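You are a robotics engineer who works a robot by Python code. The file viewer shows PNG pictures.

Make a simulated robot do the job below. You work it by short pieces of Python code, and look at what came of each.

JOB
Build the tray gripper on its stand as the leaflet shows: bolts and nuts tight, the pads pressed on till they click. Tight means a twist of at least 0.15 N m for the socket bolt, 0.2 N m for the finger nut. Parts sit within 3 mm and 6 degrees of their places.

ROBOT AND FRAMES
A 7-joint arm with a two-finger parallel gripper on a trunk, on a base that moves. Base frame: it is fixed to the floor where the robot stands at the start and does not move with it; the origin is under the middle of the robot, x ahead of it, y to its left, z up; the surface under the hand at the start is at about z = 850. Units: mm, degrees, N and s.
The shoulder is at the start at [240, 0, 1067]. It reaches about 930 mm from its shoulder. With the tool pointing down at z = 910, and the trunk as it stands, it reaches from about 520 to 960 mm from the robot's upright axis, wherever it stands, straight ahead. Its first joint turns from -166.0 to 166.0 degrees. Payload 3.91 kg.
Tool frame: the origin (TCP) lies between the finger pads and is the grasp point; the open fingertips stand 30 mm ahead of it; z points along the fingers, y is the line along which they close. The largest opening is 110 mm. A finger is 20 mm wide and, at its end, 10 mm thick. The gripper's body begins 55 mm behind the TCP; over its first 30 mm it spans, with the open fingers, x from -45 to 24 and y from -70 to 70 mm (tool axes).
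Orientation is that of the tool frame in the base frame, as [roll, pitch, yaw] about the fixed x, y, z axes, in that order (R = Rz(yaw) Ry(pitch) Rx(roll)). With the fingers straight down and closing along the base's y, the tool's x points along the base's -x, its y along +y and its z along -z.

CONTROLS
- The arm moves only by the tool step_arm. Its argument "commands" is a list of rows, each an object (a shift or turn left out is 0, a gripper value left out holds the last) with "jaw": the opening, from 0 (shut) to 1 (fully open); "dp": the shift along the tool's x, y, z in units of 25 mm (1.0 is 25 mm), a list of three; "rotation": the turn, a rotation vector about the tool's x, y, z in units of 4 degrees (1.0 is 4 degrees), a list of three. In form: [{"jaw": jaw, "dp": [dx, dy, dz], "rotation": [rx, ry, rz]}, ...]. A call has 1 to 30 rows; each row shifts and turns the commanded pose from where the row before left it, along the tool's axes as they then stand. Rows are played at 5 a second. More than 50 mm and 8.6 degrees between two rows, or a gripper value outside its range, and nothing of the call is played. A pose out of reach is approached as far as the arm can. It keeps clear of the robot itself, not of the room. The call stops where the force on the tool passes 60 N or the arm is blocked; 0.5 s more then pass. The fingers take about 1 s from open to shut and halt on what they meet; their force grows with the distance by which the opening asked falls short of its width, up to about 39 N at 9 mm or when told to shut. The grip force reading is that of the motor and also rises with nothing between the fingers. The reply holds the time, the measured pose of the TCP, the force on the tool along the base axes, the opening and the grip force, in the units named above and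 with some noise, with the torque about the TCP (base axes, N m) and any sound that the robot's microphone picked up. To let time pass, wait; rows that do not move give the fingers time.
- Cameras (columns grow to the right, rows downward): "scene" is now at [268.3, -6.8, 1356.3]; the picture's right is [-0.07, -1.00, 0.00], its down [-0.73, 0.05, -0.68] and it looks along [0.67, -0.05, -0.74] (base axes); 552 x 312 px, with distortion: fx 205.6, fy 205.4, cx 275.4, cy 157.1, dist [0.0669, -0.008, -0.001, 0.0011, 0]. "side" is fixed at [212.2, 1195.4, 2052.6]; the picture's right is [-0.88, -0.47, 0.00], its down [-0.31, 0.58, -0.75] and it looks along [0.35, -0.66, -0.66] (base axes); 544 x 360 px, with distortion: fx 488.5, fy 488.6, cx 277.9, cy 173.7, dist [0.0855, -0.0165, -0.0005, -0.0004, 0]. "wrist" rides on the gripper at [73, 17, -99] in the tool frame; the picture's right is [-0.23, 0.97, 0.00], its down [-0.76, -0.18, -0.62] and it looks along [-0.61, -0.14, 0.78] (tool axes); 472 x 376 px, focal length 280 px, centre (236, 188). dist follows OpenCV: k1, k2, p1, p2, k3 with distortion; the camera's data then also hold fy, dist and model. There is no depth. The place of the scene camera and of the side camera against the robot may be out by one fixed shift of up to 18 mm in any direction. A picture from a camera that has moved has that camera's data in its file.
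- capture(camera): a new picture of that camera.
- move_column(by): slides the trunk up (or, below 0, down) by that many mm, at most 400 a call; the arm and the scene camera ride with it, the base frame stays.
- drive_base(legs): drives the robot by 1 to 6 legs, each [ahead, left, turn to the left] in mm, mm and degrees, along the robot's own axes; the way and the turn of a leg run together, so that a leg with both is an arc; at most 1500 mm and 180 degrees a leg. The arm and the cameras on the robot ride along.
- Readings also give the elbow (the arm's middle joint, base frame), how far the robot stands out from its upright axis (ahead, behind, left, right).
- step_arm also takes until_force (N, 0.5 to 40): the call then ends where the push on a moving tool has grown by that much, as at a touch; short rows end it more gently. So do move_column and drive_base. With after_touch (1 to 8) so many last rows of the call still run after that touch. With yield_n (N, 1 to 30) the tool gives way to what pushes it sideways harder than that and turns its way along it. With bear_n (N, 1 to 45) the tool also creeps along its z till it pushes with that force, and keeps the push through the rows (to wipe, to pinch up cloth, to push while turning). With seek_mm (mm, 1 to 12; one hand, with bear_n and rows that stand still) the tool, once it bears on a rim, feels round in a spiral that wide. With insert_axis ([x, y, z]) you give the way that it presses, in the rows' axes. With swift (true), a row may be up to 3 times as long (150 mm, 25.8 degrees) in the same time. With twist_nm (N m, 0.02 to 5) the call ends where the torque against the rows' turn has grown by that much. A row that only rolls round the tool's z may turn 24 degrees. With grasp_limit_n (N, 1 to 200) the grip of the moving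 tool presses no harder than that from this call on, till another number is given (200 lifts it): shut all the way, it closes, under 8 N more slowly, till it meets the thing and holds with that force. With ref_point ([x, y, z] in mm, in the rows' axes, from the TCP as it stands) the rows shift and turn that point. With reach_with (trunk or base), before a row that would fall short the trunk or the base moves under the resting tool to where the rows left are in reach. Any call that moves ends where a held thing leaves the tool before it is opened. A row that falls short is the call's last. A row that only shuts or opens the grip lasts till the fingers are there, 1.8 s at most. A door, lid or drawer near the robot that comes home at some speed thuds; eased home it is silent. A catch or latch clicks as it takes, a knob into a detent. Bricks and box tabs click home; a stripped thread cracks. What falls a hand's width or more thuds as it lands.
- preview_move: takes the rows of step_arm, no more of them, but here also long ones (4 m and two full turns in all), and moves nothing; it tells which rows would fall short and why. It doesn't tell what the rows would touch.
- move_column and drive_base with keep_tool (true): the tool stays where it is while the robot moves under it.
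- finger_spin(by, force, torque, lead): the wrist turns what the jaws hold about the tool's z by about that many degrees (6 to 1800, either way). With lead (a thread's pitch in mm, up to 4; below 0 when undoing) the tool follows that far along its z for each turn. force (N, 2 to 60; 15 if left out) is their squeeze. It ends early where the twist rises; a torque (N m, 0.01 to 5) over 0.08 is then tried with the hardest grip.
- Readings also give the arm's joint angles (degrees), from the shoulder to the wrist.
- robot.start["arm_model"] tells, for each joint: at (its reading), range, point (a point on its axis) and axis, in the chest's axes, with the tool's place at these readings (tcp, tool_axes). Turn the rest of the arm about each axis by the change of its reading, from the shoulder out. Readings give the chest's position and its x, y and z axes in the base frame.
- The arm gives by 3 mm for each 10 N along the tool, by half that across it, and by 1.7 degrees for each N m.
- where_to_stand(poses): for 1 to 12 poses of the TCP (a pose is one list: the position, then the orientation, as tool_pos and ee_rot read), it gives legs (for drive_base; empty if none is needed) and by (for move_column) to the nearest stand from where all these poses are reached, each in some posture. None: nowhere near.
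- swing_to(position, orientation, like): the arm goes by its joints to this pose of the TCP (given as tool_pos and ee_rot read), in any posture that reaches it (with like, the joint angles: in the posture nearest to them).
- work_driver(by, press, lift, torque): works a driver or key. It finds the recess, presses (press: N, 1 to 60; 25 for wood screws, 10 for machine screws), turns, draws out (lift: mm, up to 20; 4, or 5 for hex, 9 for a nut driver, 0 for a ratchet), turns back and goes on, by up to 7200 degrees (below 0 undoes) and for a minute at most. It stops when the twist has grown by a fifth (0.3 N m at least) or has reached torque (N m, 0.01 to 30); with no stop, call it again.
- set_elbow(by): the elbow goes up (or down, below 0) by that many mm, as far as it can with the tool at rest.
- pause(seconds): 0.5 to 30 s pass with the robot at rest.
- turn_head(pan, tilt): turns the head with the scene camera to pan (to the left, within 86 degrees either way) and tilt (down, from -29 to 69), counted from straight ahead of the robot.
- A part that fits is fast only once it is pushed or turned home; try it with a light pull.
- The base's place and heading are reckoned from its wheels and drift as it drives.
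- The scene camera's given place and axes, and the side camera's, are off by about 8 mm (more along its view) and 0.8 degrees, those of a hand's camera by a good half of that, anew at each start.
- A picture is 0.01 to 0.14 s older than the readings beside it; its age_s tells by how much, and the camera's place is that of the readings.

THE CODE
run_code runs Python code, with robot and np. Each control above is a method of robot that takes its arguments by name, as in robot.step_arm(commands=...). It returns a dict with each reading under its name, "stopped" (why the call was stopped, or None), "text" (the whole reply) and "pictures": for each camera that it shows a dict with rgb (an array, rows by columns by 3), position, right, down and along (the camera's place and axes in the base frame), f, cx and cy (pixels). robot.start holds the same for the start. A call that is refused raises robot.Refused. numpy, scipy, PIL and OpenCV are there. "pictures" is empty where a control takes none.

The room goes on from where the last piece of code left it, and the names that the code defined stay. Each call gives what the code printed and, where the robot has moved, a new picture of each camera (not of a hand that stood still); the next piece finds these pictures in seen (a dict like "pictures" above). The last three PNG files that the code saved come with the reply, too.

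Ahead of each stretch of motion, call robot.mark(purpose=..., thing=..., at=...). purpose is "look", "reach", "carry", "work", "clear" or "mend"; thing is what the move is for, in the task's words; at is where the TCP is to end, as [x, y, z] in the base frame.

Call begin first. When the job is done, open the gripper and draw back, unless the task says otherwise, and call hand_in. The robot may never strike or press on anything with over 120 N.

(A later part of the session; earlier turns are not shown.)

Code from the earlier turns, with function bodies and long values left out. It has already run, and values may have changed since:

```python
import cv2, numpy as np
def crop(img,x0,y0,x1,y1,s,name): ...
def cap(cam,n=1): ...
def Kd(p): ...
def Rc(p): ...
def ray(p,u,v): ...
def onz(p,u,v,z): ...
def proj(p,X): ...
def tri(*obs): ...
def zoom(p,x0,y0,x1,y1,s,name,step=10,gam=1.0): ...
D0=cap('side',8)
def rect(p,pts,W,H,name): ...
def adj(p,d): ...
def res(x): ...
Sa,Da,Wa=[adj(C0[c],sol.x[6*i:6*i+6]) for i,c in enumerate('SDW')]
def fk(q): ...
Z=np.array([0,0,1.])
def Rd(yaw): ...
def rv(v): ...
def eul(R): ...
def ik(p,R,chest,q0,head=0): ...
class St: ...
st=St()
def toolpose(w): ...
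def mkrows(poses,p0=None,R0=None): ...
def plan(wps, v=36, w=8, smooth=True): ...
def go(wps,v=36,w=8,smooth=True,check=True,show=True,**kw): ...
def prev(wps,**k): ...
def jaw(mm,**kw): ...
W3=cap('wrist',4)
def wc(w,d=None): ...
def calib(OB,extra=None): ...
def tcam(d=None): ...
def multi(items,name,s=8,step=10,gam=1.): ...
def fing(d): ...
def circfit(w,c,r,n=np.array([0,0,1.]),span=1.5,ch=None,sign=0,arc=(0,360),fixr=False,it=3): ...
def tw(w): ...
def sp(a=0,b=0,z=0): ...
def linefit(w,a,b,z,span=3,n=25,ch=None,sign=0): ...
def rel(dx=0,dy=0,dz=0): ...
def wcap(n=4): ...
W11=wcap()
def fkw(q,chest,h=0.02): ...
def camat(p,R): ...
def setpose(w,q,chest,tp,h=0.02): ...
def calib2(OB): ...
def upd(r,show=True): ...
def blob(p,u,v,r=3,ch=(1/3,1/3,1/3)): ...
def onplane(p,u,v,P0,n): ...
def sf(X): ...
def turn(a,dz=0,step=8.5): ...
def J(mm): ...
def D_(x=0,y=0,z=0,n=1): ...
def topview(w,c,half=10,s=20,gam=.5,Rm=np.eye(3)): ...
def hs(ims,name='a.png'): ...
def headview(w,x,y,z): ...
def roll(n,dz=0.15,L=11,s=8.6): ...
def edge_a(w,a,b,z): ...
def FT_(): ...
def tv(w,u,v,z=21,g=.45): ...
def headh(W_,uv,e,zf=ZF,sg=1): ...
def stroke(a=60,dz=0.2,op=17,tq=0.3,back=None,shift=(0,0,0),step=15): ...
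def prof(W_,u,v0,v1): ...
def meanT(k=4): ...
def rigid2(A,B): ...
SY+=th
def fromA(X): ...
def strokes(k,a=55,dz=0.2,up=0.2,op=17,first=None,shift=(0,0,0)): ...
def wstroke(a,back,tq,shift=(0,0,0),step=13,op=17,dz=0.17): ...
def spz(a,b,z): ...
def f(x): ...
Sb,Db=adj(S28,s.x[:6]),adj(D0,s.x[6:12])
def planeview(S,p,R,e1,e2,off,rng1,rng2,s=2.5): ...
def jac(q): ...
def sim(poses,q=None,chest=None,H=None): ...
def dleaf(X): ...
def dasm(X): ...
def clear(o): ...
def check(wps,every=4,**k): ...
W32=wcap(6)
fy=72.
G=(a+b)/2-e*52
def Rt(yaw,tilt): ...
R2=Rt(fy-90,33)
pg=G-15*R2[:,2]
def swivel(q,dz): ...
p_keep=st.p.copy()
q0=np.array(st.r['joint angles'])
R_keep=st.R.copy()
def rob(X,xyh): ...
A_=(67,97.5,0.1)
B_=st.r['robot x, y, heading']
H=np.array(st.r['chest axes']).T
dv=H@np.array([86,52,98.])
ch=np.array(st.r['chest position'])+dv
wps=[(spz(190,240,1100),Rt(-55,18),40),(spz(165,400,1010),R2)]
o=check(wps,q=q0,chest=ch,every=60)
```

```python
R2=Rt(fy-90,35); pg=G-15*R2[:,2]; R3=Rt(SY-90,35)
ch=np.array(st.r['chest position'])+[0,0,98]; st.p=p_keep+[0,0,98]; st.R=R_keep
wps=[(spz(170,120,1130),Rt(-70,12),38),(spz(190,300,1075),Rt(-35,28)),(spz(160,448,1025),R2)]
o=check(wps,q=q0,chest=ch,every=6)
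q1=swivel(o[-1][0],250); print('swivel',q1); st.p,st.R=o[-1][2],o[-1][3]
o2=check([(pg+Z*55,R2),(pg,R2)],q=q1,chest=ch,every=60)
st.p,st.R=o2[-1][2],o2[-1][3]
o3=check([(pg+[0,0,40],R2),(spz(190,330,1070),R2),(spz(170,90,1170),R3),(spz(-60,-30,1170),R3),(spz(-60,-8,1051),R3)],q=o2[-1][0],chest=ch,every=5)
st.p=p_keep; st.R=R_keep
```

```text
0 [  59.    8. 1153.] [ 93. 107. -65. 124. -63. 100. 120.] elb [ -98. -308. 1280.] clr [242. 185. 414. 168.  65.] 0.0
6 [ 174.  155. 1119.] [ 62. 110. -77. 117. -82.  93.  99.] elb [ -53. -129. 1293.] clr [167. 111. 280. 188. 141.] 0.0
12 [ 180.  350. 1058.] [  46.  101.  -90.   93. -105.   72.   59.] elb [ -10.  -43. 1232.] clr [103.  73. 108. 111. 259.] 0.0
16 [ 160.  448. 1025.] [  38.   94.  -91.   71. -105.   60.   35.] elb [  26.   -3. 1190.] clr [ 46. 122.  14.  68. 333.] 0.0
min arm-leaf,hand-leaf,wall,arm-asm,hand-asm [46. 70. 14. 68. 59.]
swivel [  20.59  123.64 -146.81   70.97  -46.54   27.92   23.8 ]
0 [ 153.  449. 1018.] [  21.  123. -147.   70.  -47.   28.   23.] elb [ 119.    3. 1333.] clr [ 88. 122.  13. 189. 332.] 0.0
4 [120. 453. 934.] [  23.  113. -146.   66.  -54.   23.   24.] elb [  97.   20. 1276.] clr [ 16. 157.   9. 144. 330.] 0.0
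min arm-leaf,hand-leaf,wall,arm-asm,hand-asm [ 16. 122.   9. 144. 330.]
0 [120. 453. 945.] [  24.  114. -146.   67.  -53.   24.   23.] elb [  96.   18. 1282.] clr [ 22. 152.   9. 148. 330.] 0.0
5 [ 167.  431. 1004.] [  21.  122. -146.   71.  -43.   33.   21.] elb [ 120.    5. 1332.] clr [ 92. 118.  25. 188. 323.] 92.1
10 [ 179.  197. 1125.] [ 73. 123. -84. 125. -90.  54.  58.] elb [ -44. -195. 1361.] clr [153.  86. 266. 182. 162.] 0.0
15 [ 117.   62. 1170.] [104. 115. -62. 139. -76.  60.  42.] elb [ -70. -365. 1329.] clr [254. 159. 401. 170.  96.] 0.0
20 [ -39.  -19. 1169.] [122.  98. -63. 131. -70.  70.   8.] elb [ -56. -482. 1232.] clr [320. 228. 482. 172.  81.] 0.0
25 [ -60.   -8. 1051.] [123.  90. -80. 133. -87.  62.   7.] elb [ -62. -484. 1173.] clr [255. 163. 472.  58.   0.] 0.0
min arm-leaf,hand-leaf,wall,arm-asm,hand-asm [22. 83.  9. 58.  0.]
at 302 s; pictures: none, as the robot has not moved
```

```python
R2=Rt(fy+90,-19); pg=G-15*R2[:,2]; R3=Rt(SY+90,-19)
for up in (0,98):
    ch=np.array(st.r['chest position'])+[0,0,up]; st.p=p_keep+[0,0,max(up,45)]; st.R=R_keep
    wps=[(spz(170,110,1130),Rt(-30,0),38),(spz(190,280,1075),Rt(75,-5)),(pg+[0,0,70],R2)]
    o=check(wps,q=q0,chest=ch,every=9)
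    for dz in (1,250):
        q1=swivel(o[-1][0],dz); print('swivel',dz,q1); st.p,st.R=o[-1][2],o[-1][3]
        o2=check([(pg,R2)],q=q1,chest=ch,every=60)
        st.p,st.R=o2[-1][2],o2[-1][3]
        o3=check([(pg+[0,0,40],R2),(spz(190,330,1070),R2),(spz(170,90,1170),R3),(spz(-60,-10,1170),R3),(spz(-60,-5,1051),R3)],q=o2[-1][0],chest=ch,every=50)
st.p=p_keep; st.R=R_keep
```

```text
0 [  56.    5. 1102.] [ 93. 109. -61. 119. -58. 104. 118.] elb [ -91. -308. 1201.] clr [220. 164. 418. 117.  14.] 0.0
9 [ 162.  103. 1128.] [ 64. 107. -60. 107. -63. 112.  67.] elb [ -62. -139. 1186.] clr [174. 134. 291. 110.  99.] 0.0
18 [ 183.  217. 1095.] [ 45. 103. -68.  88. -79. 115. -10.] elb [  -5.  -45. 1158.] clr [119.  75. 178.  40. 199.] 0.0
27 [ 164.  345. 1050.] [ 34. 101. -76.  67. -96. 104. -95.] elb [  48.    4. 1142.] clr [ 72.  72.  83.  15. 263.] 0.0
35 [ 119.  457. 1006.] [  23.   97.  -77.   37.  -99.   85. -170.] elb [ 104.   38. 1120.] clr [ 15. 107.   4.  12. 308.] 0.0
min arm-leaf,hand-leaf,wall,arm-asm,hand-asm [15. 71.  4.  5. 14.]
swivel 1 [  23.34   97.72  -78.45   36.95  -98.09   84.42 -169.46]
0 [119. 457. 997.] [  24.   97.  -79.   38.  -98.   84. -169.] elb [ 100.   37. 1116.] clr [  9. 110.   4.   6. 307.] 0.0
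3 [119. 457. 936.] [  26.   92.  -80.   43. -100.   79. -166.] elb [  85.   34. 1084.] clr [-17. 131.   4. -29. 307.] 0.0
min arm-leaf,hand-leaf,wall,arm-asm,hand-asm [-17. 110.   4. -29. 307.]
0 [119. 457. 946.] [  26.   93.  -80.   43. -100.   80. -167.] elb [  87.   34. 1089.] clr [-15. 127.   4. -24. 307.] 0.0
25 [ -60.   -5. 1051.] [  98.   79.  -52.  121.  -85.  110. -165.] elb [-110. -347. 1016.] clr [234. 162. 467.  61.   0.] 0.0
min arm-leaf,hand-leaf,wall,arm-asm,hand-asm [-15.  62.   4. -24.   0.]
swivel 250 [  21.56  110.17 -117.36   36.95  -59.09   72.11 -171.99]
0 [119. 457. 997.] [  22.  110. -118.   38.  -59.   71. -171.] elb [ 114.   29. 1172.] clr [ 41. 110.   4.  58. 307.] 0.0
3 [119. 457. 936.] [  24.  107. -119.   43.  -61.   65. -169.] elb [ 101.   30. 1152.] clr [  4. 131.   4.  37. 307.] 0.0
min arm-leaf,hand-leaf,wall,arm-asm,hand-asm [  4. 110.   4.  37. 307.]
0 [119. 457. 946.] [  24.  107. -119.   43.  -61.   66. -169.] elb [ 102.   30. 1156.] clr [ 10. 127.   4.  41. 307.] 0.0
25 [ -60.   -5. 1051.] [ 109.   95.  -64.  121.  -75.   91. -169.] elb [ -95. -407. 1115.] clr [234. 162. 467.  61.   0.] 0.0
min arm-leaf,hand-leaf,wall,arm-asm,hand-asm [10. 62.  4. 41.  0.]
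0 [  56.    5. 1153.] [ 94. 106. -65. 124. -63. 100. 119.] elb [ -99. -312. 1278.] clr [245. 188. 418. 168.  65.] 0.0
9 [ 162.  103. 1131.] [ 66. 101. -69. 117. -71. 103.  68.] elb [ -79. -148. 1242.] clr [176. 136. 291. 158. 101.] 0.0
18 [ 183.  217. 1095.] [ 49.  96. -75.  96. -84. 107.  -8.] elb [ -24.  -52. 1209.] clr [119.  75. 178.  92. 199.] 0.0
27 [ 164.  345. 1050.] [ 37.  94. -82.  74. -98.  96. -91.] elb [  29.   -2. 1196.] clr [ 89.  72.  83.  74. 263.] 0.0
35 [ 119.  457. 1006.] [  27.   90.  -83.   44.  -99.   77. -166.] elb [  81.   32. 1171.] clr [ 30. 107.   4.  52. 308.] 0.0
min arm-leaf,hand-leaf,wall,arm-asm,hand-asm [30. 71.  4. 52. 57.]
swivel 1 [  26.99   90.67  -83.71   44.39  -98.74   76.46 -165.47]
0 [119. 457. 997.] [  27.   90.  -84.   45.  -99.   76. -165.] elb [  81.   32. 1167.] clr [ 23. 110.   4.  48. 307.] 0.0
3 [119. 457. 936.] [  27.   85.  -86.   44. -101.   71. -165.] elb [  81.   31. 1137.] clr [-13. 131.   4.  19. 307.] 0.0
min arm-leaf,hand-leaf,wall,arm-asm,hand-asm [-13. 110.   4.  19. 307.]
0 [119. 457. 946.] [  27.   86.  -86.   45. -101.   72. -165.] elb [  81.   31. 1142.] clr [ -9. 127.   4.  23. 307.] 0.0
25 [ -60.   -5. 1051.] [ 106.   74.  -67.  127.  -94.  100. -169.] elb [ -93. -389. 1075.] clr [234. 162. 467.  61.   0.] 0.0
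min arm-leaf,hand-leaf,wall,arm-asm,hand-asm [-9. 62.  4. 23.  0.]
swivel 250 [  20.34  109.28 -135.29   44.4   -45.76   57.66 -171.96]
0 [119. 457. 997.] [  20.  109. -136.   45.  -46.   57. -172.] elb [ 115.   35. 1255.] clr [ 73. 110.   4. 134. 307.] 0.0
3 [119. 457. 936.] [  20.  104. -137.   44.  -47.   52. -171.] elb [ 115.   42. 1224.] clr [ 31. 131.   4. 111. 307.] 0.0
min arm-leaf,hand-leaf,wall,arm-asm,hand-asm [ 31. 110.   4. 111. 307.]
0 [119. 457. 946.] [  20.  105. -137.   45.  -47.   53. -171.] elb [ 114.   40. 1230.] clr [ 38. 127.   4. 115. 307.] 0.0
25 [ -60.   -5. 1051.] [ 114.   98.  -80.  127.  -81.   74. -170.] elb [ -85. -431. 1218.] clr [234. 162. 467.  61.   0.] 0.0
min arm-leaf,hand-leaf,wall,arm-asm,hand-asm [38. 62.  4. 61.  0.]
at 302 s; pictures: none, as the robot has not moved
```

```python
R2=Rt(fy-90,32); pg=G-17*R2[:,2]; R3=Rt(SY-90,32)
dv=H@np.array([-10,115,98.]); ch=np.array(st.r['chest position'])+dv; st.p=p_keep+dv; st.R=R_keep
wps=[(spz(190,140,1130),Rt(-70,12),38),(spz(190,300,1075),Rt(-35,28)),(spz(140,445,1015),R2)]
o=check(wps,q=q0,chest=ch,every=6)
for dz in (1,60,250):
    q1=swivel(o[-1][0],dz); print('swivel',dz,q1); st.p,st.R=o[-1][2],o[-1][3]
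    o2=check([(pg+Z*50,R2),(pg,R2)],q=q1,chest=ch,every=60)
st.p,st.R=o2[-1][2],o2[-1][3]
o3=check([(pg+[0,0,30],R2),(spz(190,300,1030),R2),(spz(170,90,1170),R3),(spz(-60,-30,1170),R3),(spz(-60,-8,1051),R3)],q=o2[-1][0],chest=ch,every=5)
st.p=p_keep; st.R=R_keep
```

```text
0 [ 169.   10. 1153.] [ 93. 106. -66. 123. -63. 100. 119.] elb [  17. -308. 1279.] clr [260. 208. 412. 192. 112.] 0.0
6 [ 190.  184. 1115.] [ 69. 105. -78. 109. -88.  93.  81.] elb [  36. -162. 1263.] clr [163. 106. 254. 175. 168.] 0.0
12 [ 163.  379. 1042.] [  52.   94.  -87.   80. -103.   69.   35.] elb [  75.  -68. 1192.] clr [ 92.  67.  80.  78. 279.] 0.0
15 [ 140.  445. 1015.] [  43.   90.  -86.   58. -100.   62.   14.] elb [ 115.  -23. 1167.] clr [ 46. 120.  18.  58. 329.] 0.0
min arm-leaf,hand-leaf,wall,arm-asm,hand-asm [ 46.  67.  18.  58. 107.]
swivel 1 [ 42.79  90.44 -86.33  58.26 -98.92  62.14  13.97]
0 [ 136.  447. 1009.] [ 43.  90. -86.  57. -99.  62.  13.] elb [ 116.  -22. 1165.] clr [ 41. 122.  17.  57. 329.] 0.0
4 [120. 453. 936.] [  41.   84.  -88.   51. -100.   56.    9.] elb [ 125.  -17. 1128.] clr [  6. 156.  10.  27. 333.] 0.0
min arm-leaf,hand-leaf,wall,arm-asm,hand-asm [  6. 122.  10.  27. 329.]
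swivel 60 [  41.42  101.89 -107.35   58.26  -77.84   50.62   13.58]
0 [ 136.  447. 1009.] [  41.  101. -107.   57.  -78.   50.   13.] elb [ 125.  -21. 1223.] clr [ 56. 122.  17. 113. 329.] 0.0
4 [120. 453. 936.] [  39.   94. -109.   51.  -79.   46.    9.] elb [ 130.  -11. 1178.] clr [ 10. 156.  10.  69. 333.] 0.0
min arm-leaf,hand-leaf,wall,arm-asm,hand-asm [ 10. 122.  10.  69. 329.]
swivel 250 [  29.13  117.28 -146.91   58.27  -30.08   34.94   -3.06]
0 [ 136.  447. 1009.] [  29.  116. -147.   57.  -30.   35.   -4.] elb [ 185.   -2. 1296.] clr [ 80. 122.  17. 198. 329.] 0.0
4 [120. 453. 936.] [  29.  107. -147.   51.  -32.   32.   -6.] elb [ 177.   12. 1242.] clr [ 32. 156.  10. 146. 333.] 0.0
min arm-leaf,hand-leaf,wall,arm-asm,hand-asm [ 32. 122.  10. 146. 329.]
0 [120. 453. 946.] [  29.  108. -147.   52.  -32.   33.   -6.] elb [ 177.   11. 1249.] clr [ 36. 152.  11. 151. 333.] 0.0
5 [151. 399. 970.] [  33.  118. -146.   68.  -28.   34.   -5.] elb [ 170.  -18. 1308.] clr [ 54. 103.  51. 192. 291.] 89.8
10 [ 179.  182. 1108.] [-119.  -61.  134.  120.   58. -113. -156.] elb [  71. -136. 1008.] clr [152.  87. 281.  -2. 144.] 0.0
15 [ 113.   61. 1165.] [-100.  -66.  141.  127.   80. -115. -158.] elb [  22. -240. 1042.] clr [251. 158. 404. 115.  89.] 4.6
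20 [  -4.  -19. 1159.] [ -85.  -66.  142.  116.   87. -115. -168.] elb [  21. -331. 1043.] clr [311. 222. 479. 165.  66.] 37.6
25 [ 68.  31. 997.] [ 153.  -66. -100.  139.  136.  105.  -96.] elb [ 447.   31. 1023.] clr [191. 100. 396.   8.   0.] 144.2
min arm-leaf,hand-leaf,wall,arm-asm,hand-asm [ 36.  78.  11. -12.   0.]
at 302 s; pictures: none, as the robot has not moved
```

```python
robot.mark(purpose='clear',thing='finger',at=list(st.p+[0,0,98]))
jaw(38)
W35=wcap(4)
upd(robot.move_column(by=98))
W36=wcap(4)
robot.mark(purpose='reach',thing='finger',at=list(pg))
wps=[(spz(170,120,1130),Rt(-70,12),36),(spz(190,300,1075),Rt(-35,28)),(spz(138,443,1015),R2)]
o=check(wps,every=60); prev(wps); go(wps)
upd(robot.set_elbow(by=120))
W37=wcap(6); S37=cap('scene',4)
multi([(W35,180,10,280,210),(W36,160,0,260,200)],'a.png',s=5)
zoom(W37,100,60,340,240,5,'b.png')
```

```text
t 302.9 p [ 705.25  229.31 1056.93] e [-179.89   -0.05 -106.68] F [-0.1, 0.6, -0.1] T [-0.02, -0.03, -0.01] w 37.8 g 0.1 stop None
   q [94.6, 106.4, -65.1, 124.1, -62.3, 100.1, 121.2] elb [356.1, 170.9, 1180.6] chest [383.3, 529.4, 1065.9] mean force: [0.14, -0.31, 0.23]
t 304.6 p [ 705.57  228.39 1153.16] e [-179.91   -0.04 -106.7 ] F [0.2, 0.1, -0.2] T [0.01, 0.01, 0.0] w 37.8 g 0.0 stop None
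   q [94.7, 106.4, -65.3, 124.2, -62.3, 99.9, 121.2] elb [356.4, 170.4, 1282.1] chest [383.5, 527.8, 1163.9]
0 [  58.    9. 1152.] [ 93. 107. -66. 124. -63. 100. 121.] elb [-100. -308. 1281.] clr [241. 184. 414. 167.  64.] 0.0
16 [ 138.  443. 1015.] [  38.   94.  -91.   69. -102.   62.   32.] elb [  20.   -6. 1187.] clr [ 34. 117.  20.  65. 326.] 0.0
min arm-leaf,hand-leaf,wall,arm-asm,hand-asm [34. 66. 20. 65. 58.]
every row is in reach
t 308.5 p [1154.5   193.46 1015.94] e [179.85 -32.02 -17.66] F [0.4, -0.1, 0.3] T [0.01, 0.03, -0.01] w 37.8 g 0.0 stop None
   q [38.0, 94.1, -92.0, 68.7, -101.6, 61.6, 31.4] elb [691.4, 201.2, 1192.0] chest [382.4, 528.1, 1164.3]
t 309.9 p [1154.69  193.26 1016.23] e [179.92 -32.09 -17.83] F [0.6, 0.7, 0.3] T [0.01, -0.02, 0.03] w 37.8 g 0.0 stop None
   q [29.3, 116.4, -130.1, 68.8, -63.1, 38.0, 27.5] elb [706.9, 253.9, 1305.2] chest [382.4, 528.1, 1163.8]
at 310 s; pictures: scene, wrist, side, a.png, b.png
```

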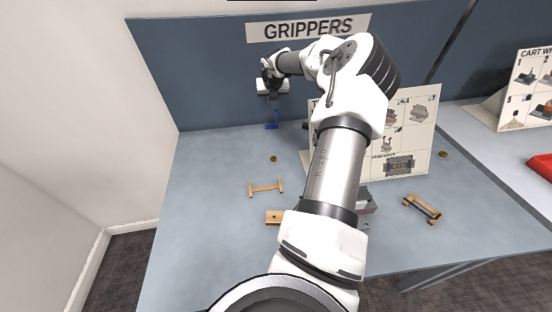

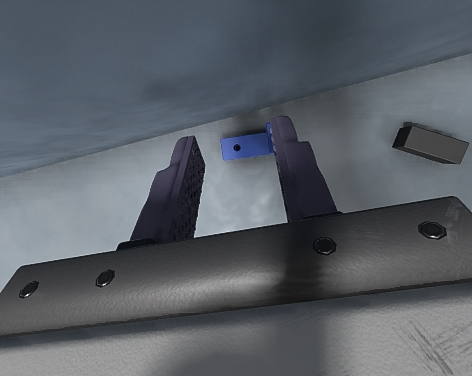

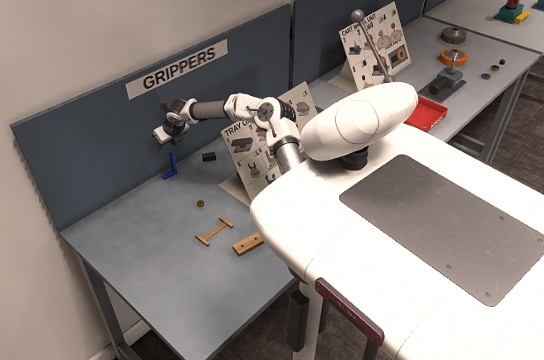

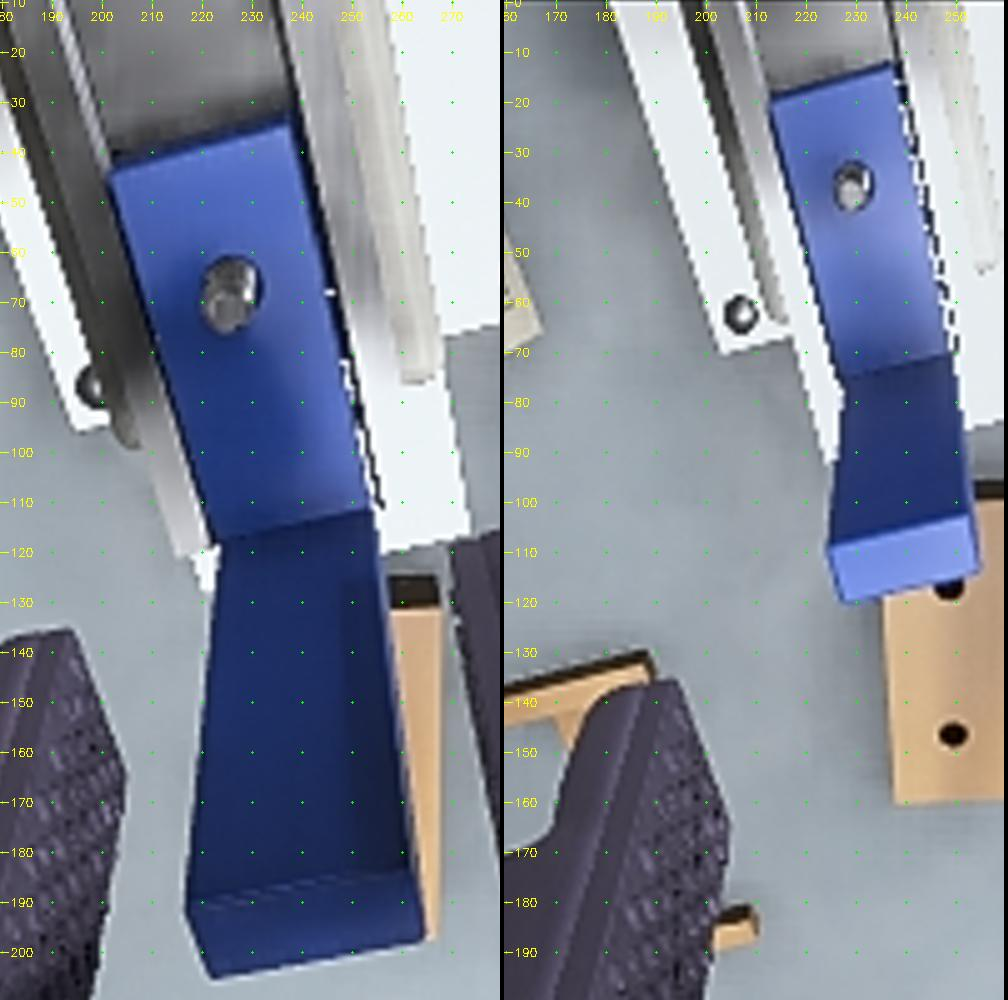

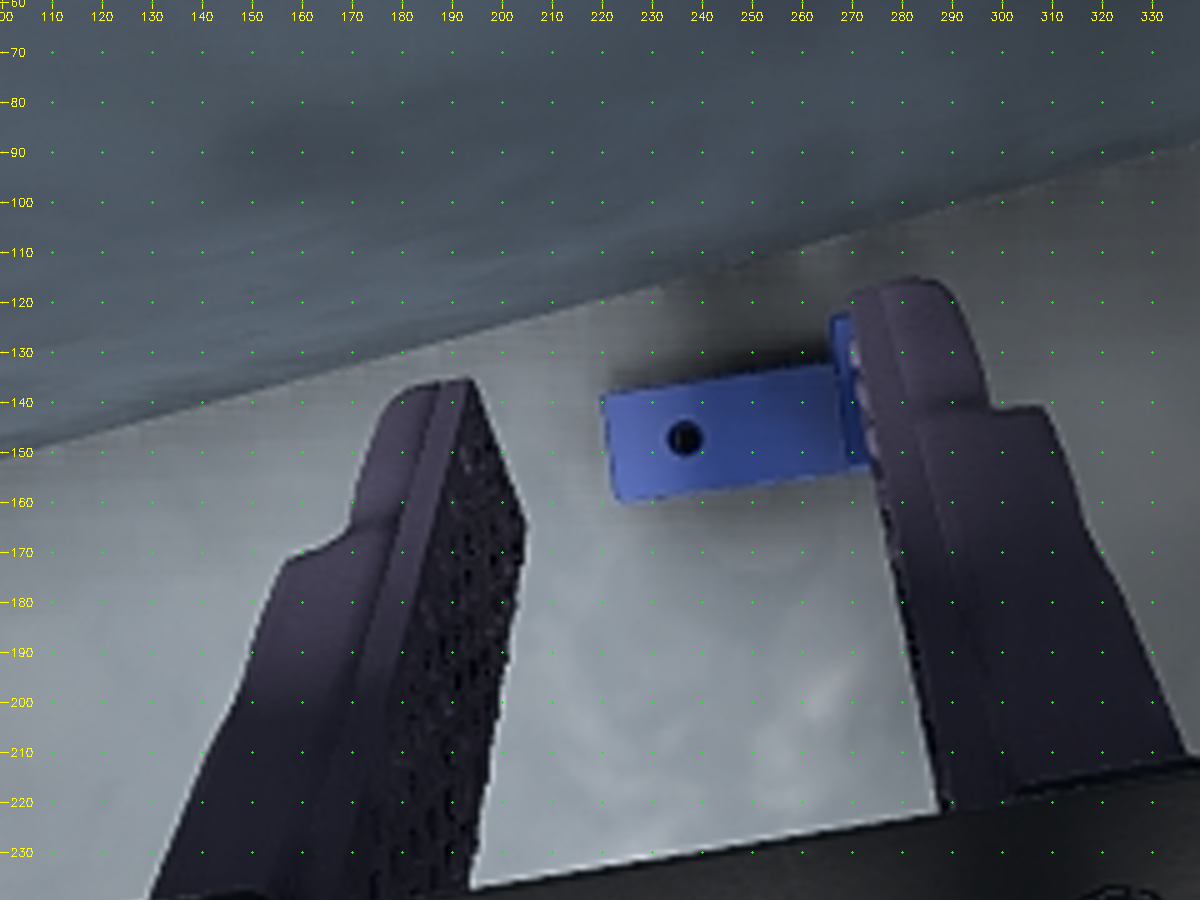

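```python
w=wc(W37)
hc=circfit(w,onz(w,236.6,147.3,860),3.4,ch=[0,0,1],sign=1); print(hc[:2],sf(hc[0]))
l1=linefit(w,(224,137.7),(262,132.5),860,ch=[-1,0,1]);l2=linefit(w,(226,159.5),(266,153.3),860,ch=[-1,0,1]); print(l1,l2)
print([onz(w,*uv,860) for uv in[(219.7,138.5),(222.7,160.2)]], onz(w,265.3,122.7,939.3))
print('wall',[sf(onz(w,*uv,850)) for uv in[(110,149),(220,119.3),(320,91.7)]])
zoom(W37,380,105,472,180,12,'a.png',gam=.7,step=5)
```

```text
(array([1179.01,  201.7 ,  860.  ]), 6.91) [155.03 464.51 860.  ]
(array([1182.64,  181.31,  860.  ]), 68.62) (array([1164.02,  193.77,  860.  ]), 68.1)
[array([1194.79,  212.23,  860.  ]), array([1174.58,  220.22,  860.  ])] [1176.95  168.06  939.3 ]
wall [array([292.27, 495.9 , 850.  ]), array([166.26, 496.56, 850.  ]), array([ 64.6 , 497.65, 850.  ])]
at 310 s; pictures: a.png
```

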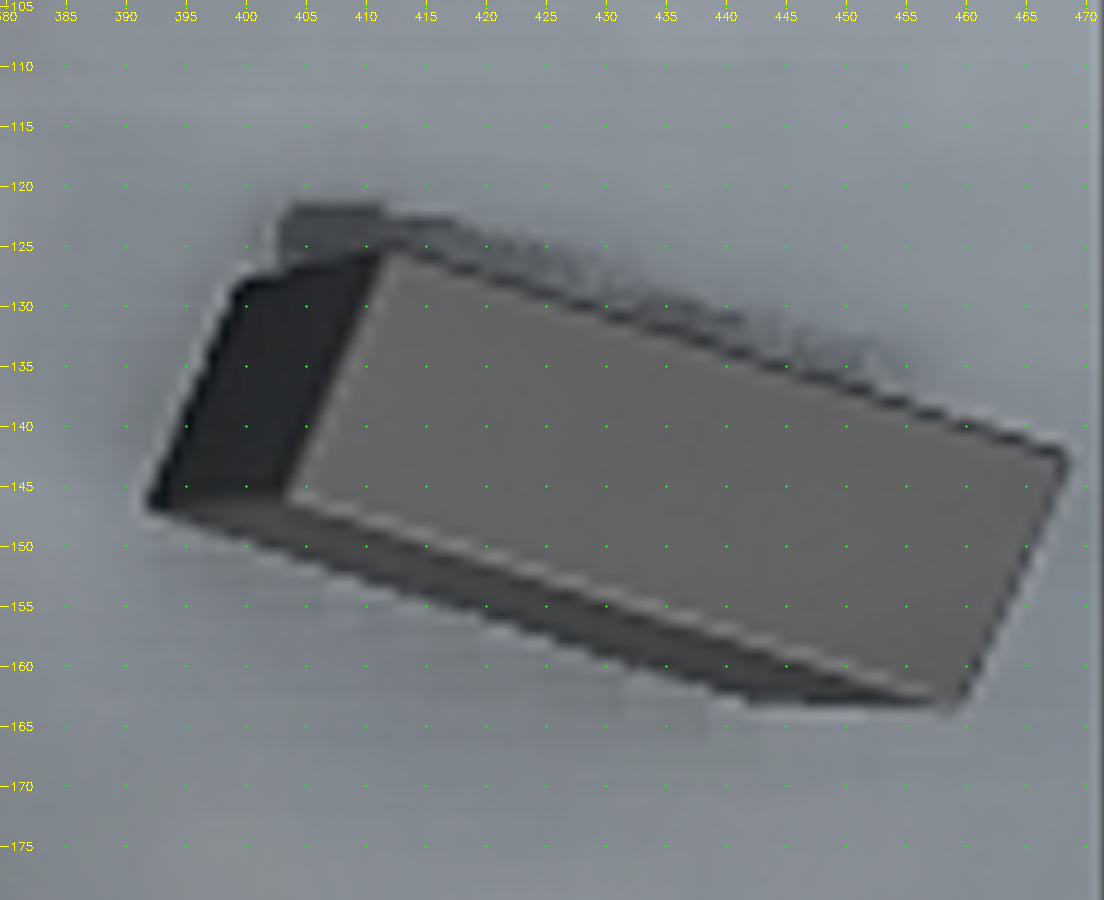

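```python
print('pad bottom',[onz(w,*uv,850) for uv in[(398.7,128),(391.5,147),(442,163.5)]])
for z in (874,877,880): print(z,[onz(w,*uv,z) for uv in[(411.7,125.4),(403.3,146.2),(459.3,163.6),(468.8,142.3)]])
fy=68.4; e=np.array([np.cos(np.radians(fy)),np.sin(np.radians(fy)),0]); G=hc[0]-36.3*e; G[2]=921
R2=Rt(fy-90,32); pg=G-16*R2[:,2]
wps=[(pg+Z*55,R2,34,22),(pg,R2,34,16)]
o=check(wps,every=60); prev(wps); go(wps)
W38=wcap(6); S38=cap('scene',4)
zoom(W38,150,90,320,230,7,'a.png'); zoom(S38,250,50,350,150,8,'b.png')
```

```text
pad bottom [array([1119.14,   58.58,  850.  ]), array([1106.17,   71.97,  850.  ]), array([1070.11,   39.56,  850.  ])]
874 [array([1118.85,   58.07,  874.  ]), array([1106.08,   71.68,  874.  ]), array([1070.44,   38.79,  874.  ]), array([1083.37,   24.86,  874.  ])]
877 [array([1119.26,   59.38,  877.  ]), array([1106.63,   72.84,  877.  ]), array([1071.4 ,   40.32,  877.  ]), array([1084.18,   26.55,  877.  ])]
880 [array([1119.67,   60.7 ,  880.  ]), array([1107.19,   74.  ,  880.  ]), array([1072.36,   41.85,  880.  ]), array([1084.99,   28.24,  880.  ])]
0 [ 137.  445. 1012.] [  29.  116. -131.   68.  -63.   38.   28.] elb [  76.   -0. 1300.] clr [ 71. 119.  18. 159. 328.] 0.0
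6 [120. 452. 935.] [  26.  109. -136.   64.  -67.   33.   32.] elb [  80.   18. 1256.] clr [ 17. 154.   9. 126. 332.] 0.0
min arm-leaf,hand-leaf,wall,arm-asm,hand-asm [ 17. 119.   9. 126. 328.]
every row is in reach
t 311.7 p [1157.08  171.53  935.06] e [179.98 -32.01 -21.28] F [-1.0, -0.3, -0.8] T [0.02, 0.01, 0.0] w 34.1 g 0.1 stop None
   q [31.3, 103.6, -123.3, 64.4, -80.8, 39.5, 35.4] elb [714.9, 228.1, 1230.9] chest [382.5, 528.1, 1163.8]
at 312 s; pictures: scene, wrist, side, a.png, b.png
```

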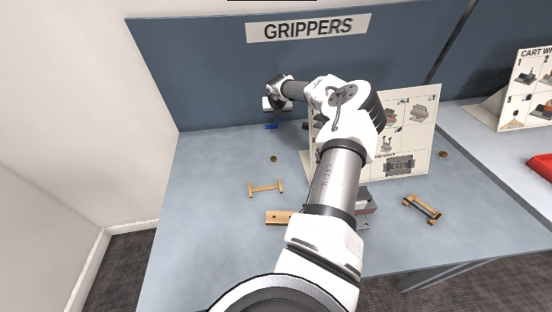

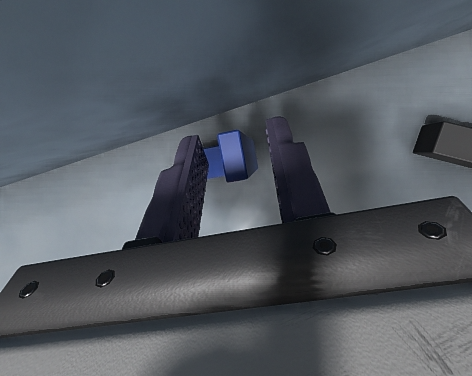

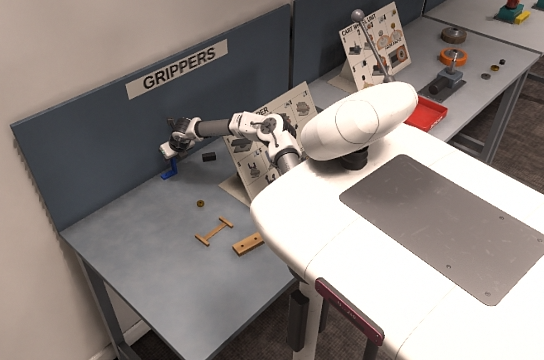

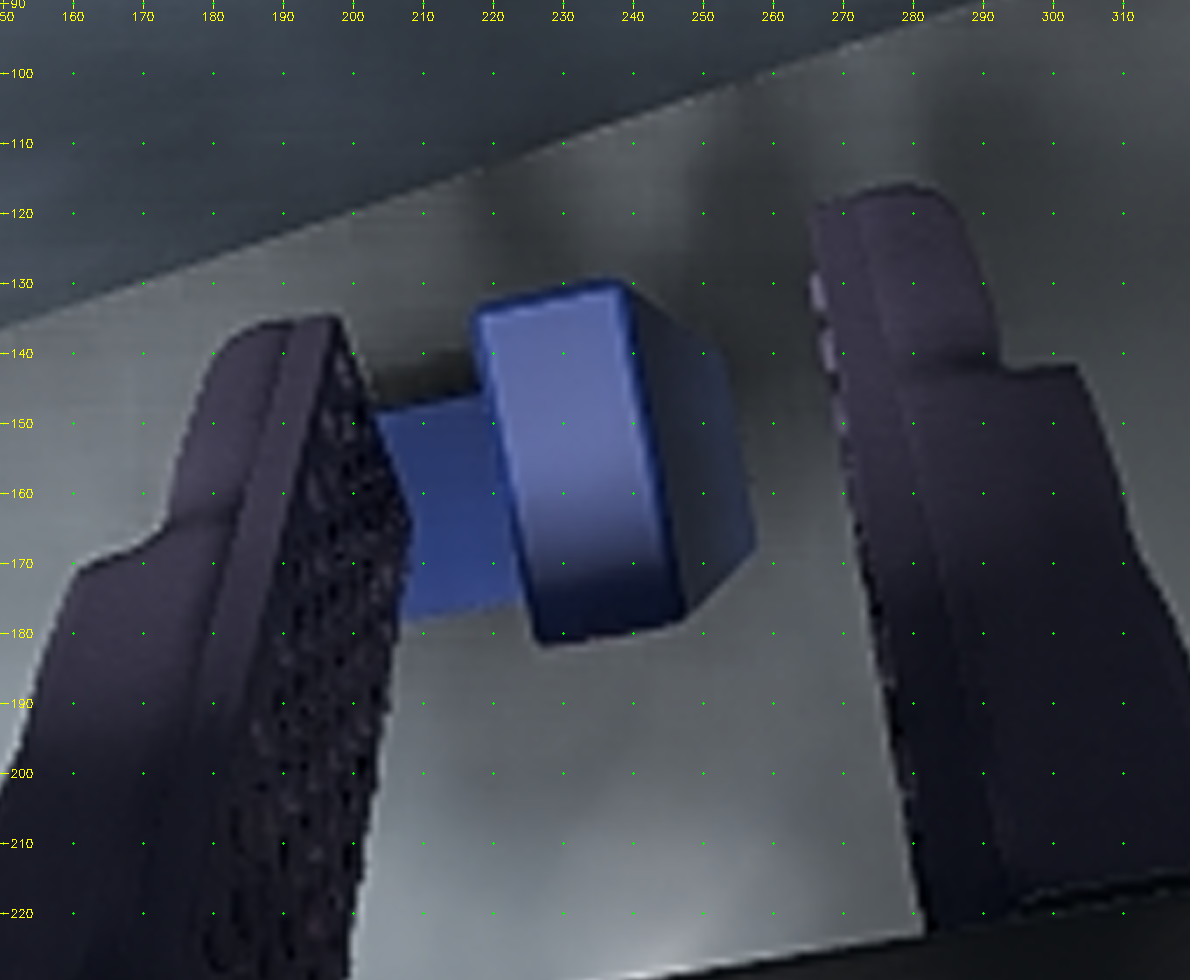

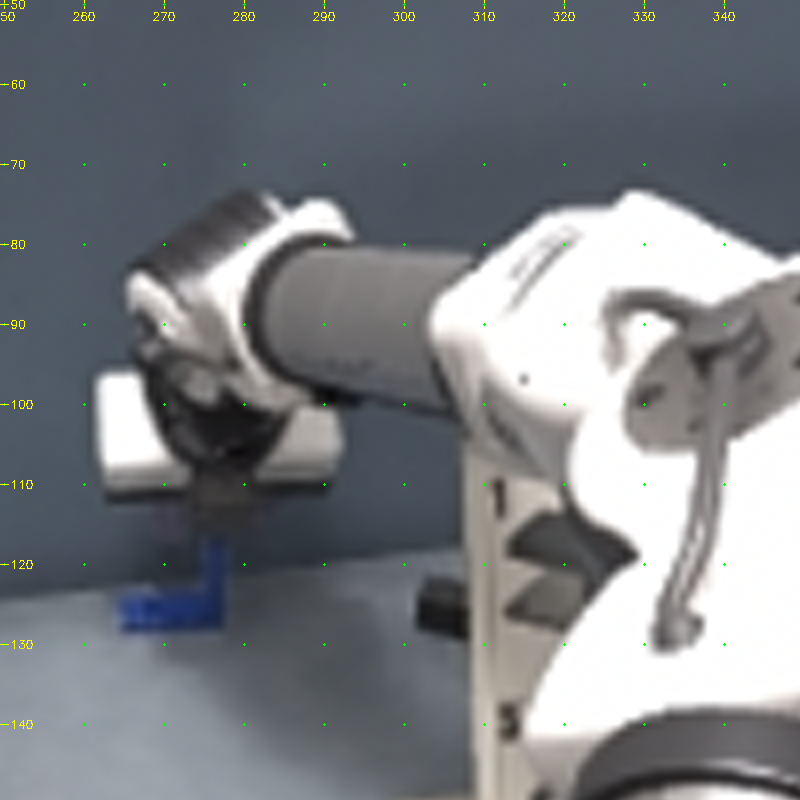

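```python
w=wc(W38); cs=np.array([onz(w,*uv,939.3) for uv in[(217,133.2),(239,129.3),(247.7,178.3),(226,182.2)]]); print(((cs-st.p)@st.R).round(1))
dy=((cs.mean(0)-st.p)@st.R)[1]+0.3
if abs(dy)>0.8: upd(robot.step_arm(commands=D_(0,dy,0)))
jaw(0)
W39=wcap(6); Rg=st.R.copy(); pgrip=st.p.copy()
robot.mark(purpose='carry',thing='finger',at=list(spz(-60,-8,1051)))
R3=Rt(SY-90,32)
wps=[(st.p+[-4,1,35],None,None,18),(spz(175,330,1050),R2),(spz(165,120,1175),R3),(spz(-60,-40,1175),R3),(spz(-60,-38,1088),R3,None,25)]
o=check(wps,every=5); prev(wps)
multi([(W39,170,100,290,200)],'a.png',s=8,gam=.7)
```

```text
[[19.  -3.1  6.9]
 [18.7  6.4  6.7]
 [ 1.   6.  -4.4]
 [ 1.1 -3.5 -4.3]]
t 312.2 p [1156.72  170.54  934.71] e [179.97 -32.03 -21.26] F [0.5, 0.0, 0.3] T [0.01, -0.01, 0.0] w 34.1 g 0.0 stop None
   q [31.4, 103.6, -123.3, 64.4, -80.7, 39.4, 35.2] elb [716.8, 230.6, 1227.8] chest [382.4, 528.1, 1163.8]
t 313.2 p [1156.72  170.55  934.71] e [179.98 -32.03 -21.26] F [0.6, 0.7, 0.0] T [0.0, 0.01, -0.01] w 9.1 g 38.8 stop None
   q [31.4, 103.6, -123.3, 64.4, -80.7, 39.4, 35.2] elb [716.8, 230.6, 1227.8] chest [382.4, 528.1, 1163.8] mean force: [-0.01, 0.32, 0.15]
0 [119. 451. 940.] [  32.  104. -123.   65.  -80.   40.   35.] elb [  54.   10. 1233.] clr [  6. 150.  11. 104. 331.] 0.0
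5 [ 160.  361. 1029.] [  41.  123. -120.   92.  -82.   40.   52.] elb [  38.  -53. 1344.] clr [ 74.  50. 101. 193. 255.] 0.0
10 [ 169.  210. 1121.] [ 70. 123. -87. 120. -86.  55.  56.] elb [ -40. -182. 1363.] clr [137.  74. 253. 187. 167.] 0.0
15 [ 104.   77. 1175.] [100. 115. -64. 134. -74.  63.  39.] elb [ -73. -346. 1332.] clr [240. 147. 387. 176. 105.] 0.0
20 [ -41.  -27. 1174.] [122.  99. -62. 129. -68.  73.   8.] elb [ -58. -480. 1239.] clr [326. 238. 490. 181.  85.] 0.0
25 [ -60.  -38. 1088.] [126.  92. -73. 134. -79.  69.   5.] elb [ -52. -501. 1188.] clr [296. 207. 502. 105.   6.] 0.0
min arm-leaf,hand-leaf,wall,arm-asm,hand-asm [  6.  50.  11. 104.   6.]
every row is in reach
at 313 s; pictures: scene, wrist, side, a.png
```

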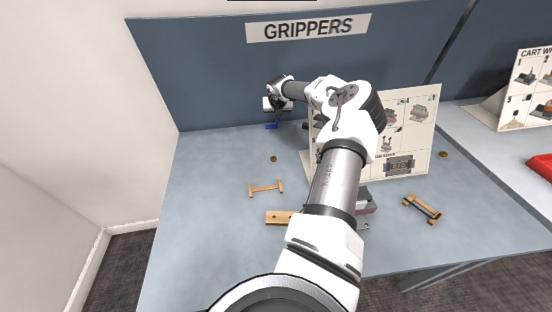

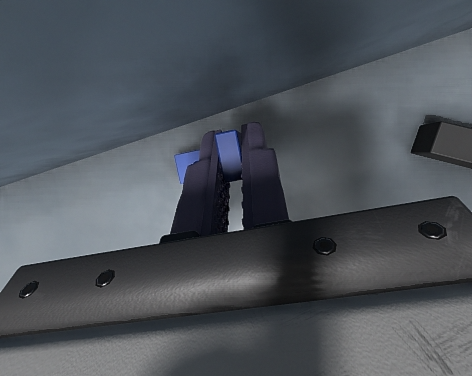

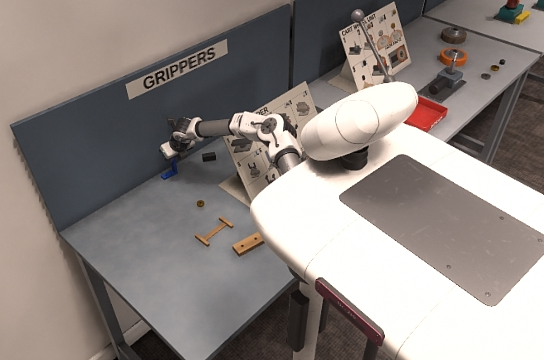

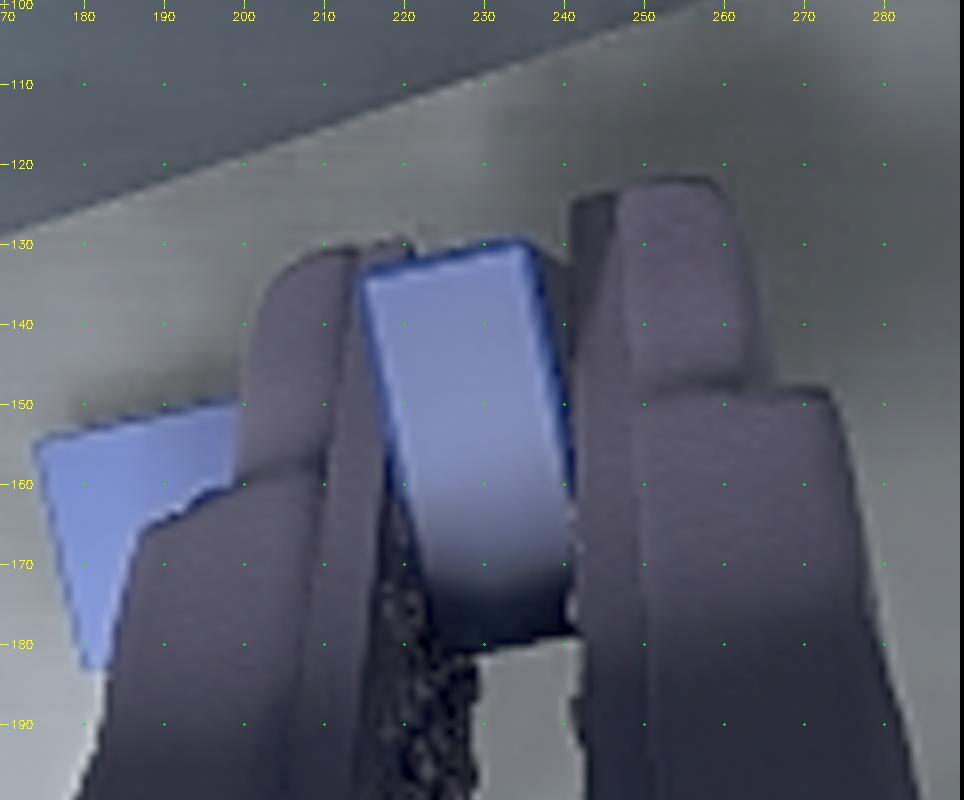

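```python
go(wps)
W40=wcap(6); S40=cap('scene',4)
multi([(W40,60,70,300,220)],'a.png',s=6,gam=.8)
```

```text
t 318.9 p [ 636.24  133.34 1087.3 ] e [-179.75  -32.24  -16.37] F [-0.2, 0.6, -0.5] T [0.01, -0.01, 0.02] w 9.1 g 39.0 stop None
   q [116.9, 70.5, -61.8, 133.8, -89.7, 91.6, 7.3] elb [238.2, 239.9, 1057.6] chest [382.4, 528.1, 1163.9]
at 319 s; pictures: scene, wrist, side, a.png
```

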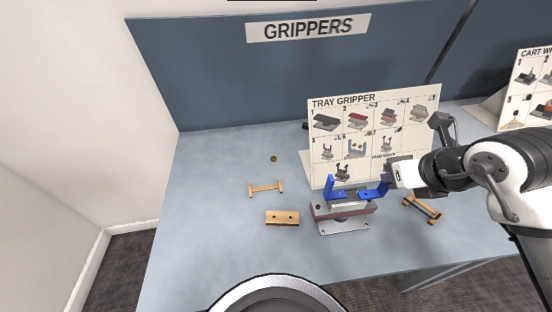

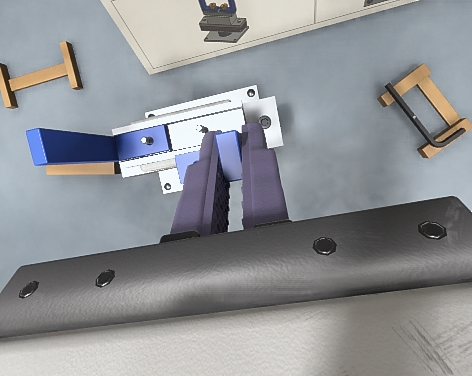

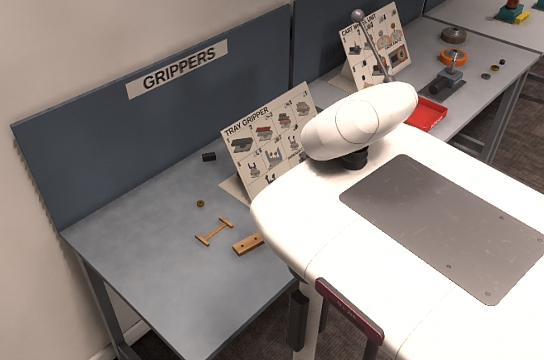

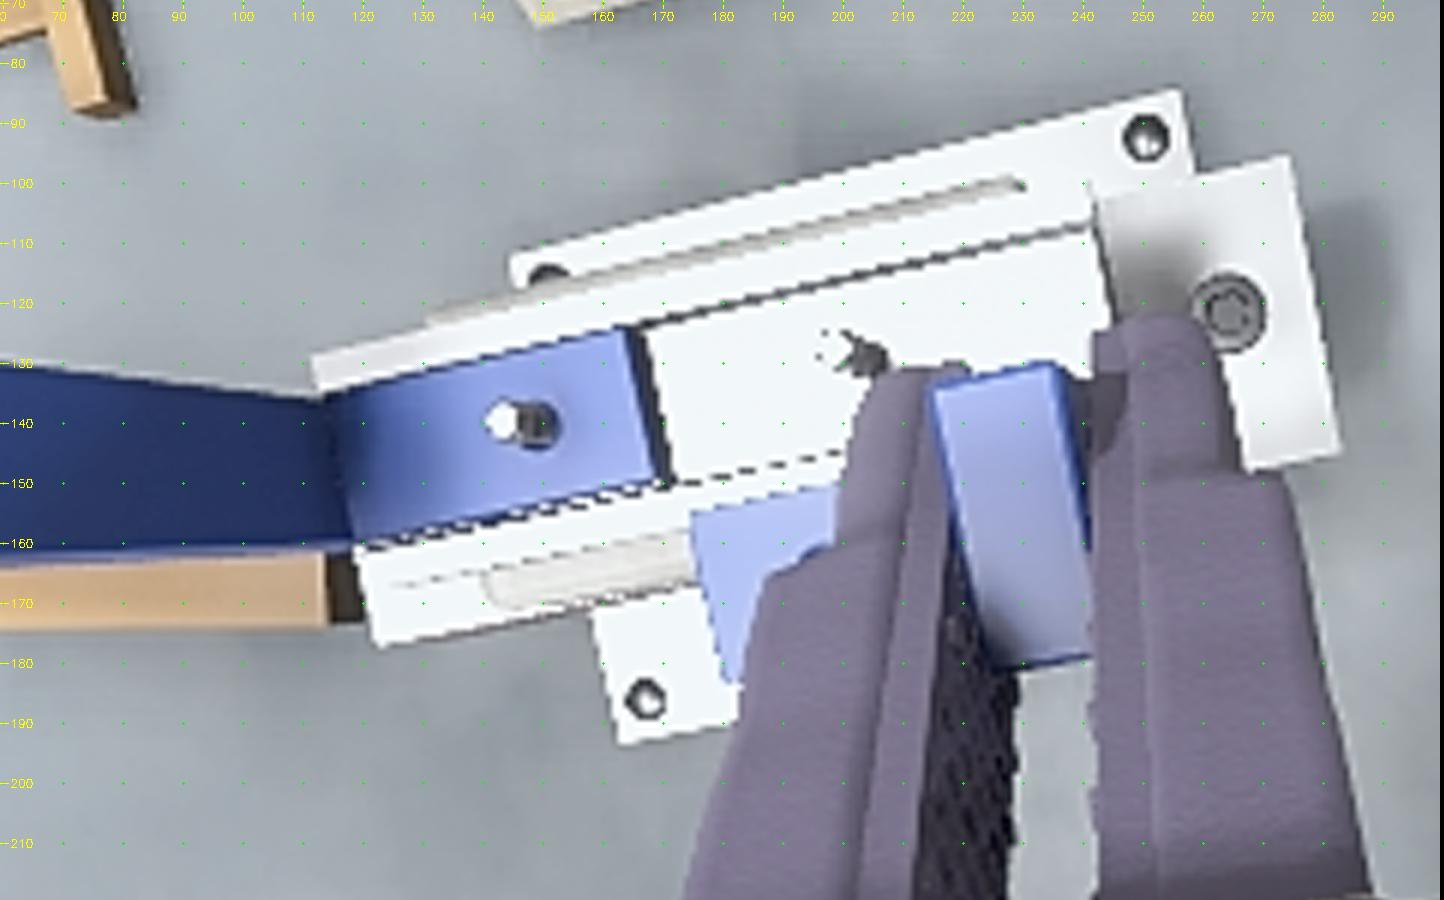

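```python
w=wc(W40); zt=st.p[2]-74.7
toe=np.array([onz(w,*uv,zt) for uv in[(174.2,155),(180.2,183.7)]]); print(sf(toe), linefit(w,(177,154.4),(197,150.2),zt,span=2,ch=[-1,0,1]),linefit(w,(174.8,158),(179.6,181),zt,span=2,ch=[-1,0,1]))
top=np.array([onz(w,*uv,zt+79.3) for uv in[(214,133.2),(236,129.3),(223.3,182)]]); print(sf(top))
sR=onz(w,198,127.7,987); sL=onz(w,143.5,139.5,987); print(sf(sR),sf(sL),sf(onz(w,204,129.5,965.5)))
print(sf(np.array([onz(w,*uv,976) for uv in[(163,123.7),(168.3,149.3)]])), sf(onz(w,264.3,121.5,927.5)))
print(linefit(w,(172,122),(238,107.7),967,span=1.5,sign=1),SY)
zoom(W40,130,115,215,190,14,'a.png',step=5)
```

```text
[[  -7.45  -18.26 1012.6 ]
 [  -7.13  -39.56 1012.6 ]] (array([ 668.51,  171.51, 1012.6 ]), 73.64) (array([ 664.94,  179.58, 1012.6 ]), -15.05)
[[ -55.07  -18.86 1091.9 ]
 [ -64.56  -19.3  1091.9 ]
 [ -54.66  -39.88 1091.9 ]]
[-22.75   0.8  987.  ] [ 24.69   1.47 987.  ] [-22.36   1.38 965.5 ]
[[  9.3   12.4  976.  ]
 [  9.71  -9.69 976.  ]] [-74.7    1.19 927.5 ]
(array([700.43, 170.97, 967.  ]), 73.42) 74.1197855093774
at 319 s; pictures: a.png
```

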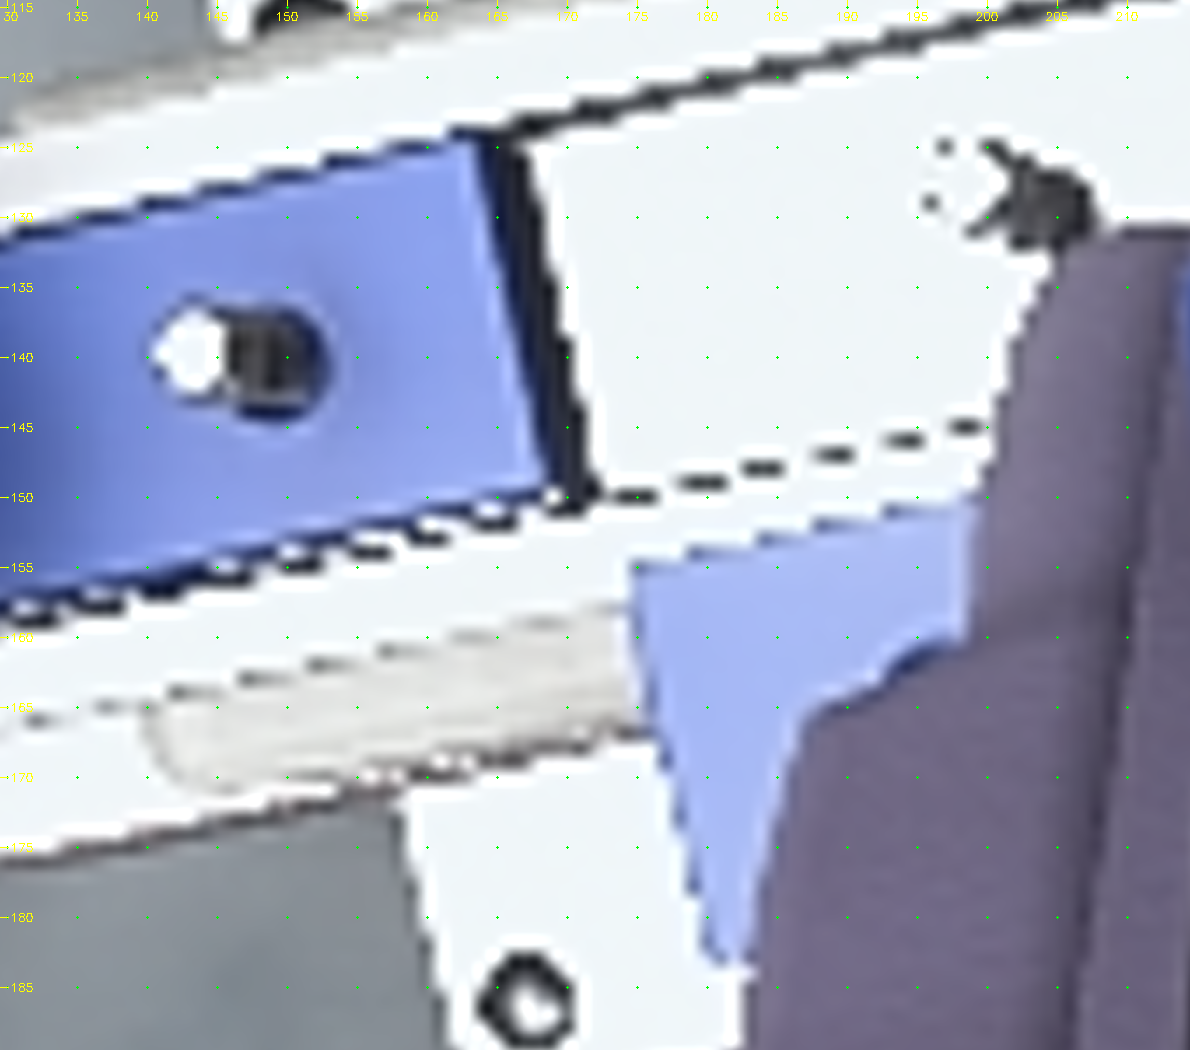

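```python
m=Rd(SY)[:,1]; n=Rd(SY)[:,0]
R=Rt(SY-90-0.3,32.05); ho=(spz(-22.7,-29,zt-10)-st.p)@st.R; print(ho)
p=spz(-22.7,1.0,991)-R@ho
go([(p+Z*4,R,None,16),(p,R,None,5)])
W41=wcap(6); w=wc(W41); zt=st.p[2]-74.7
toe=np.array([onz(w,*uv,zt) for uv in[(174.2,155),(180.2,183.7)]]); print(sf(toe),sf(rel(*ho))); print(proj(w,[spz(24.7,1.45,987),spz(-74.7,1.2,927.5)]))
zoom(W41,115,135,285,200,8,'a.png',step=5)
```

```text
[-37.13 -36.28  76.88]
t 320.2 p [ 665.82  124.93 1075.67] e [-179.98  -32.01  -16.2 ] F [0.3, -0.1, -0.4] T [-0.01, -0.01, -0.01] w 9.1 g 39.0 stop None
   q [112.7, 71.0, -64.5, 131.9, -93.6, 89.8, 9.0] elb [259.7, 221.3, 1062.6] chest [382.4, 528.1, 1163.9]
[[  -7.77   12.11 1000.97]
 [  -7.44   -9.17 1000.97]] [-22.97   1.37 990.81]
[[145.05 176.5 ]
 [269.52 151.74]]
at 320 s; pictures: scene, wrist, side, a.png
```

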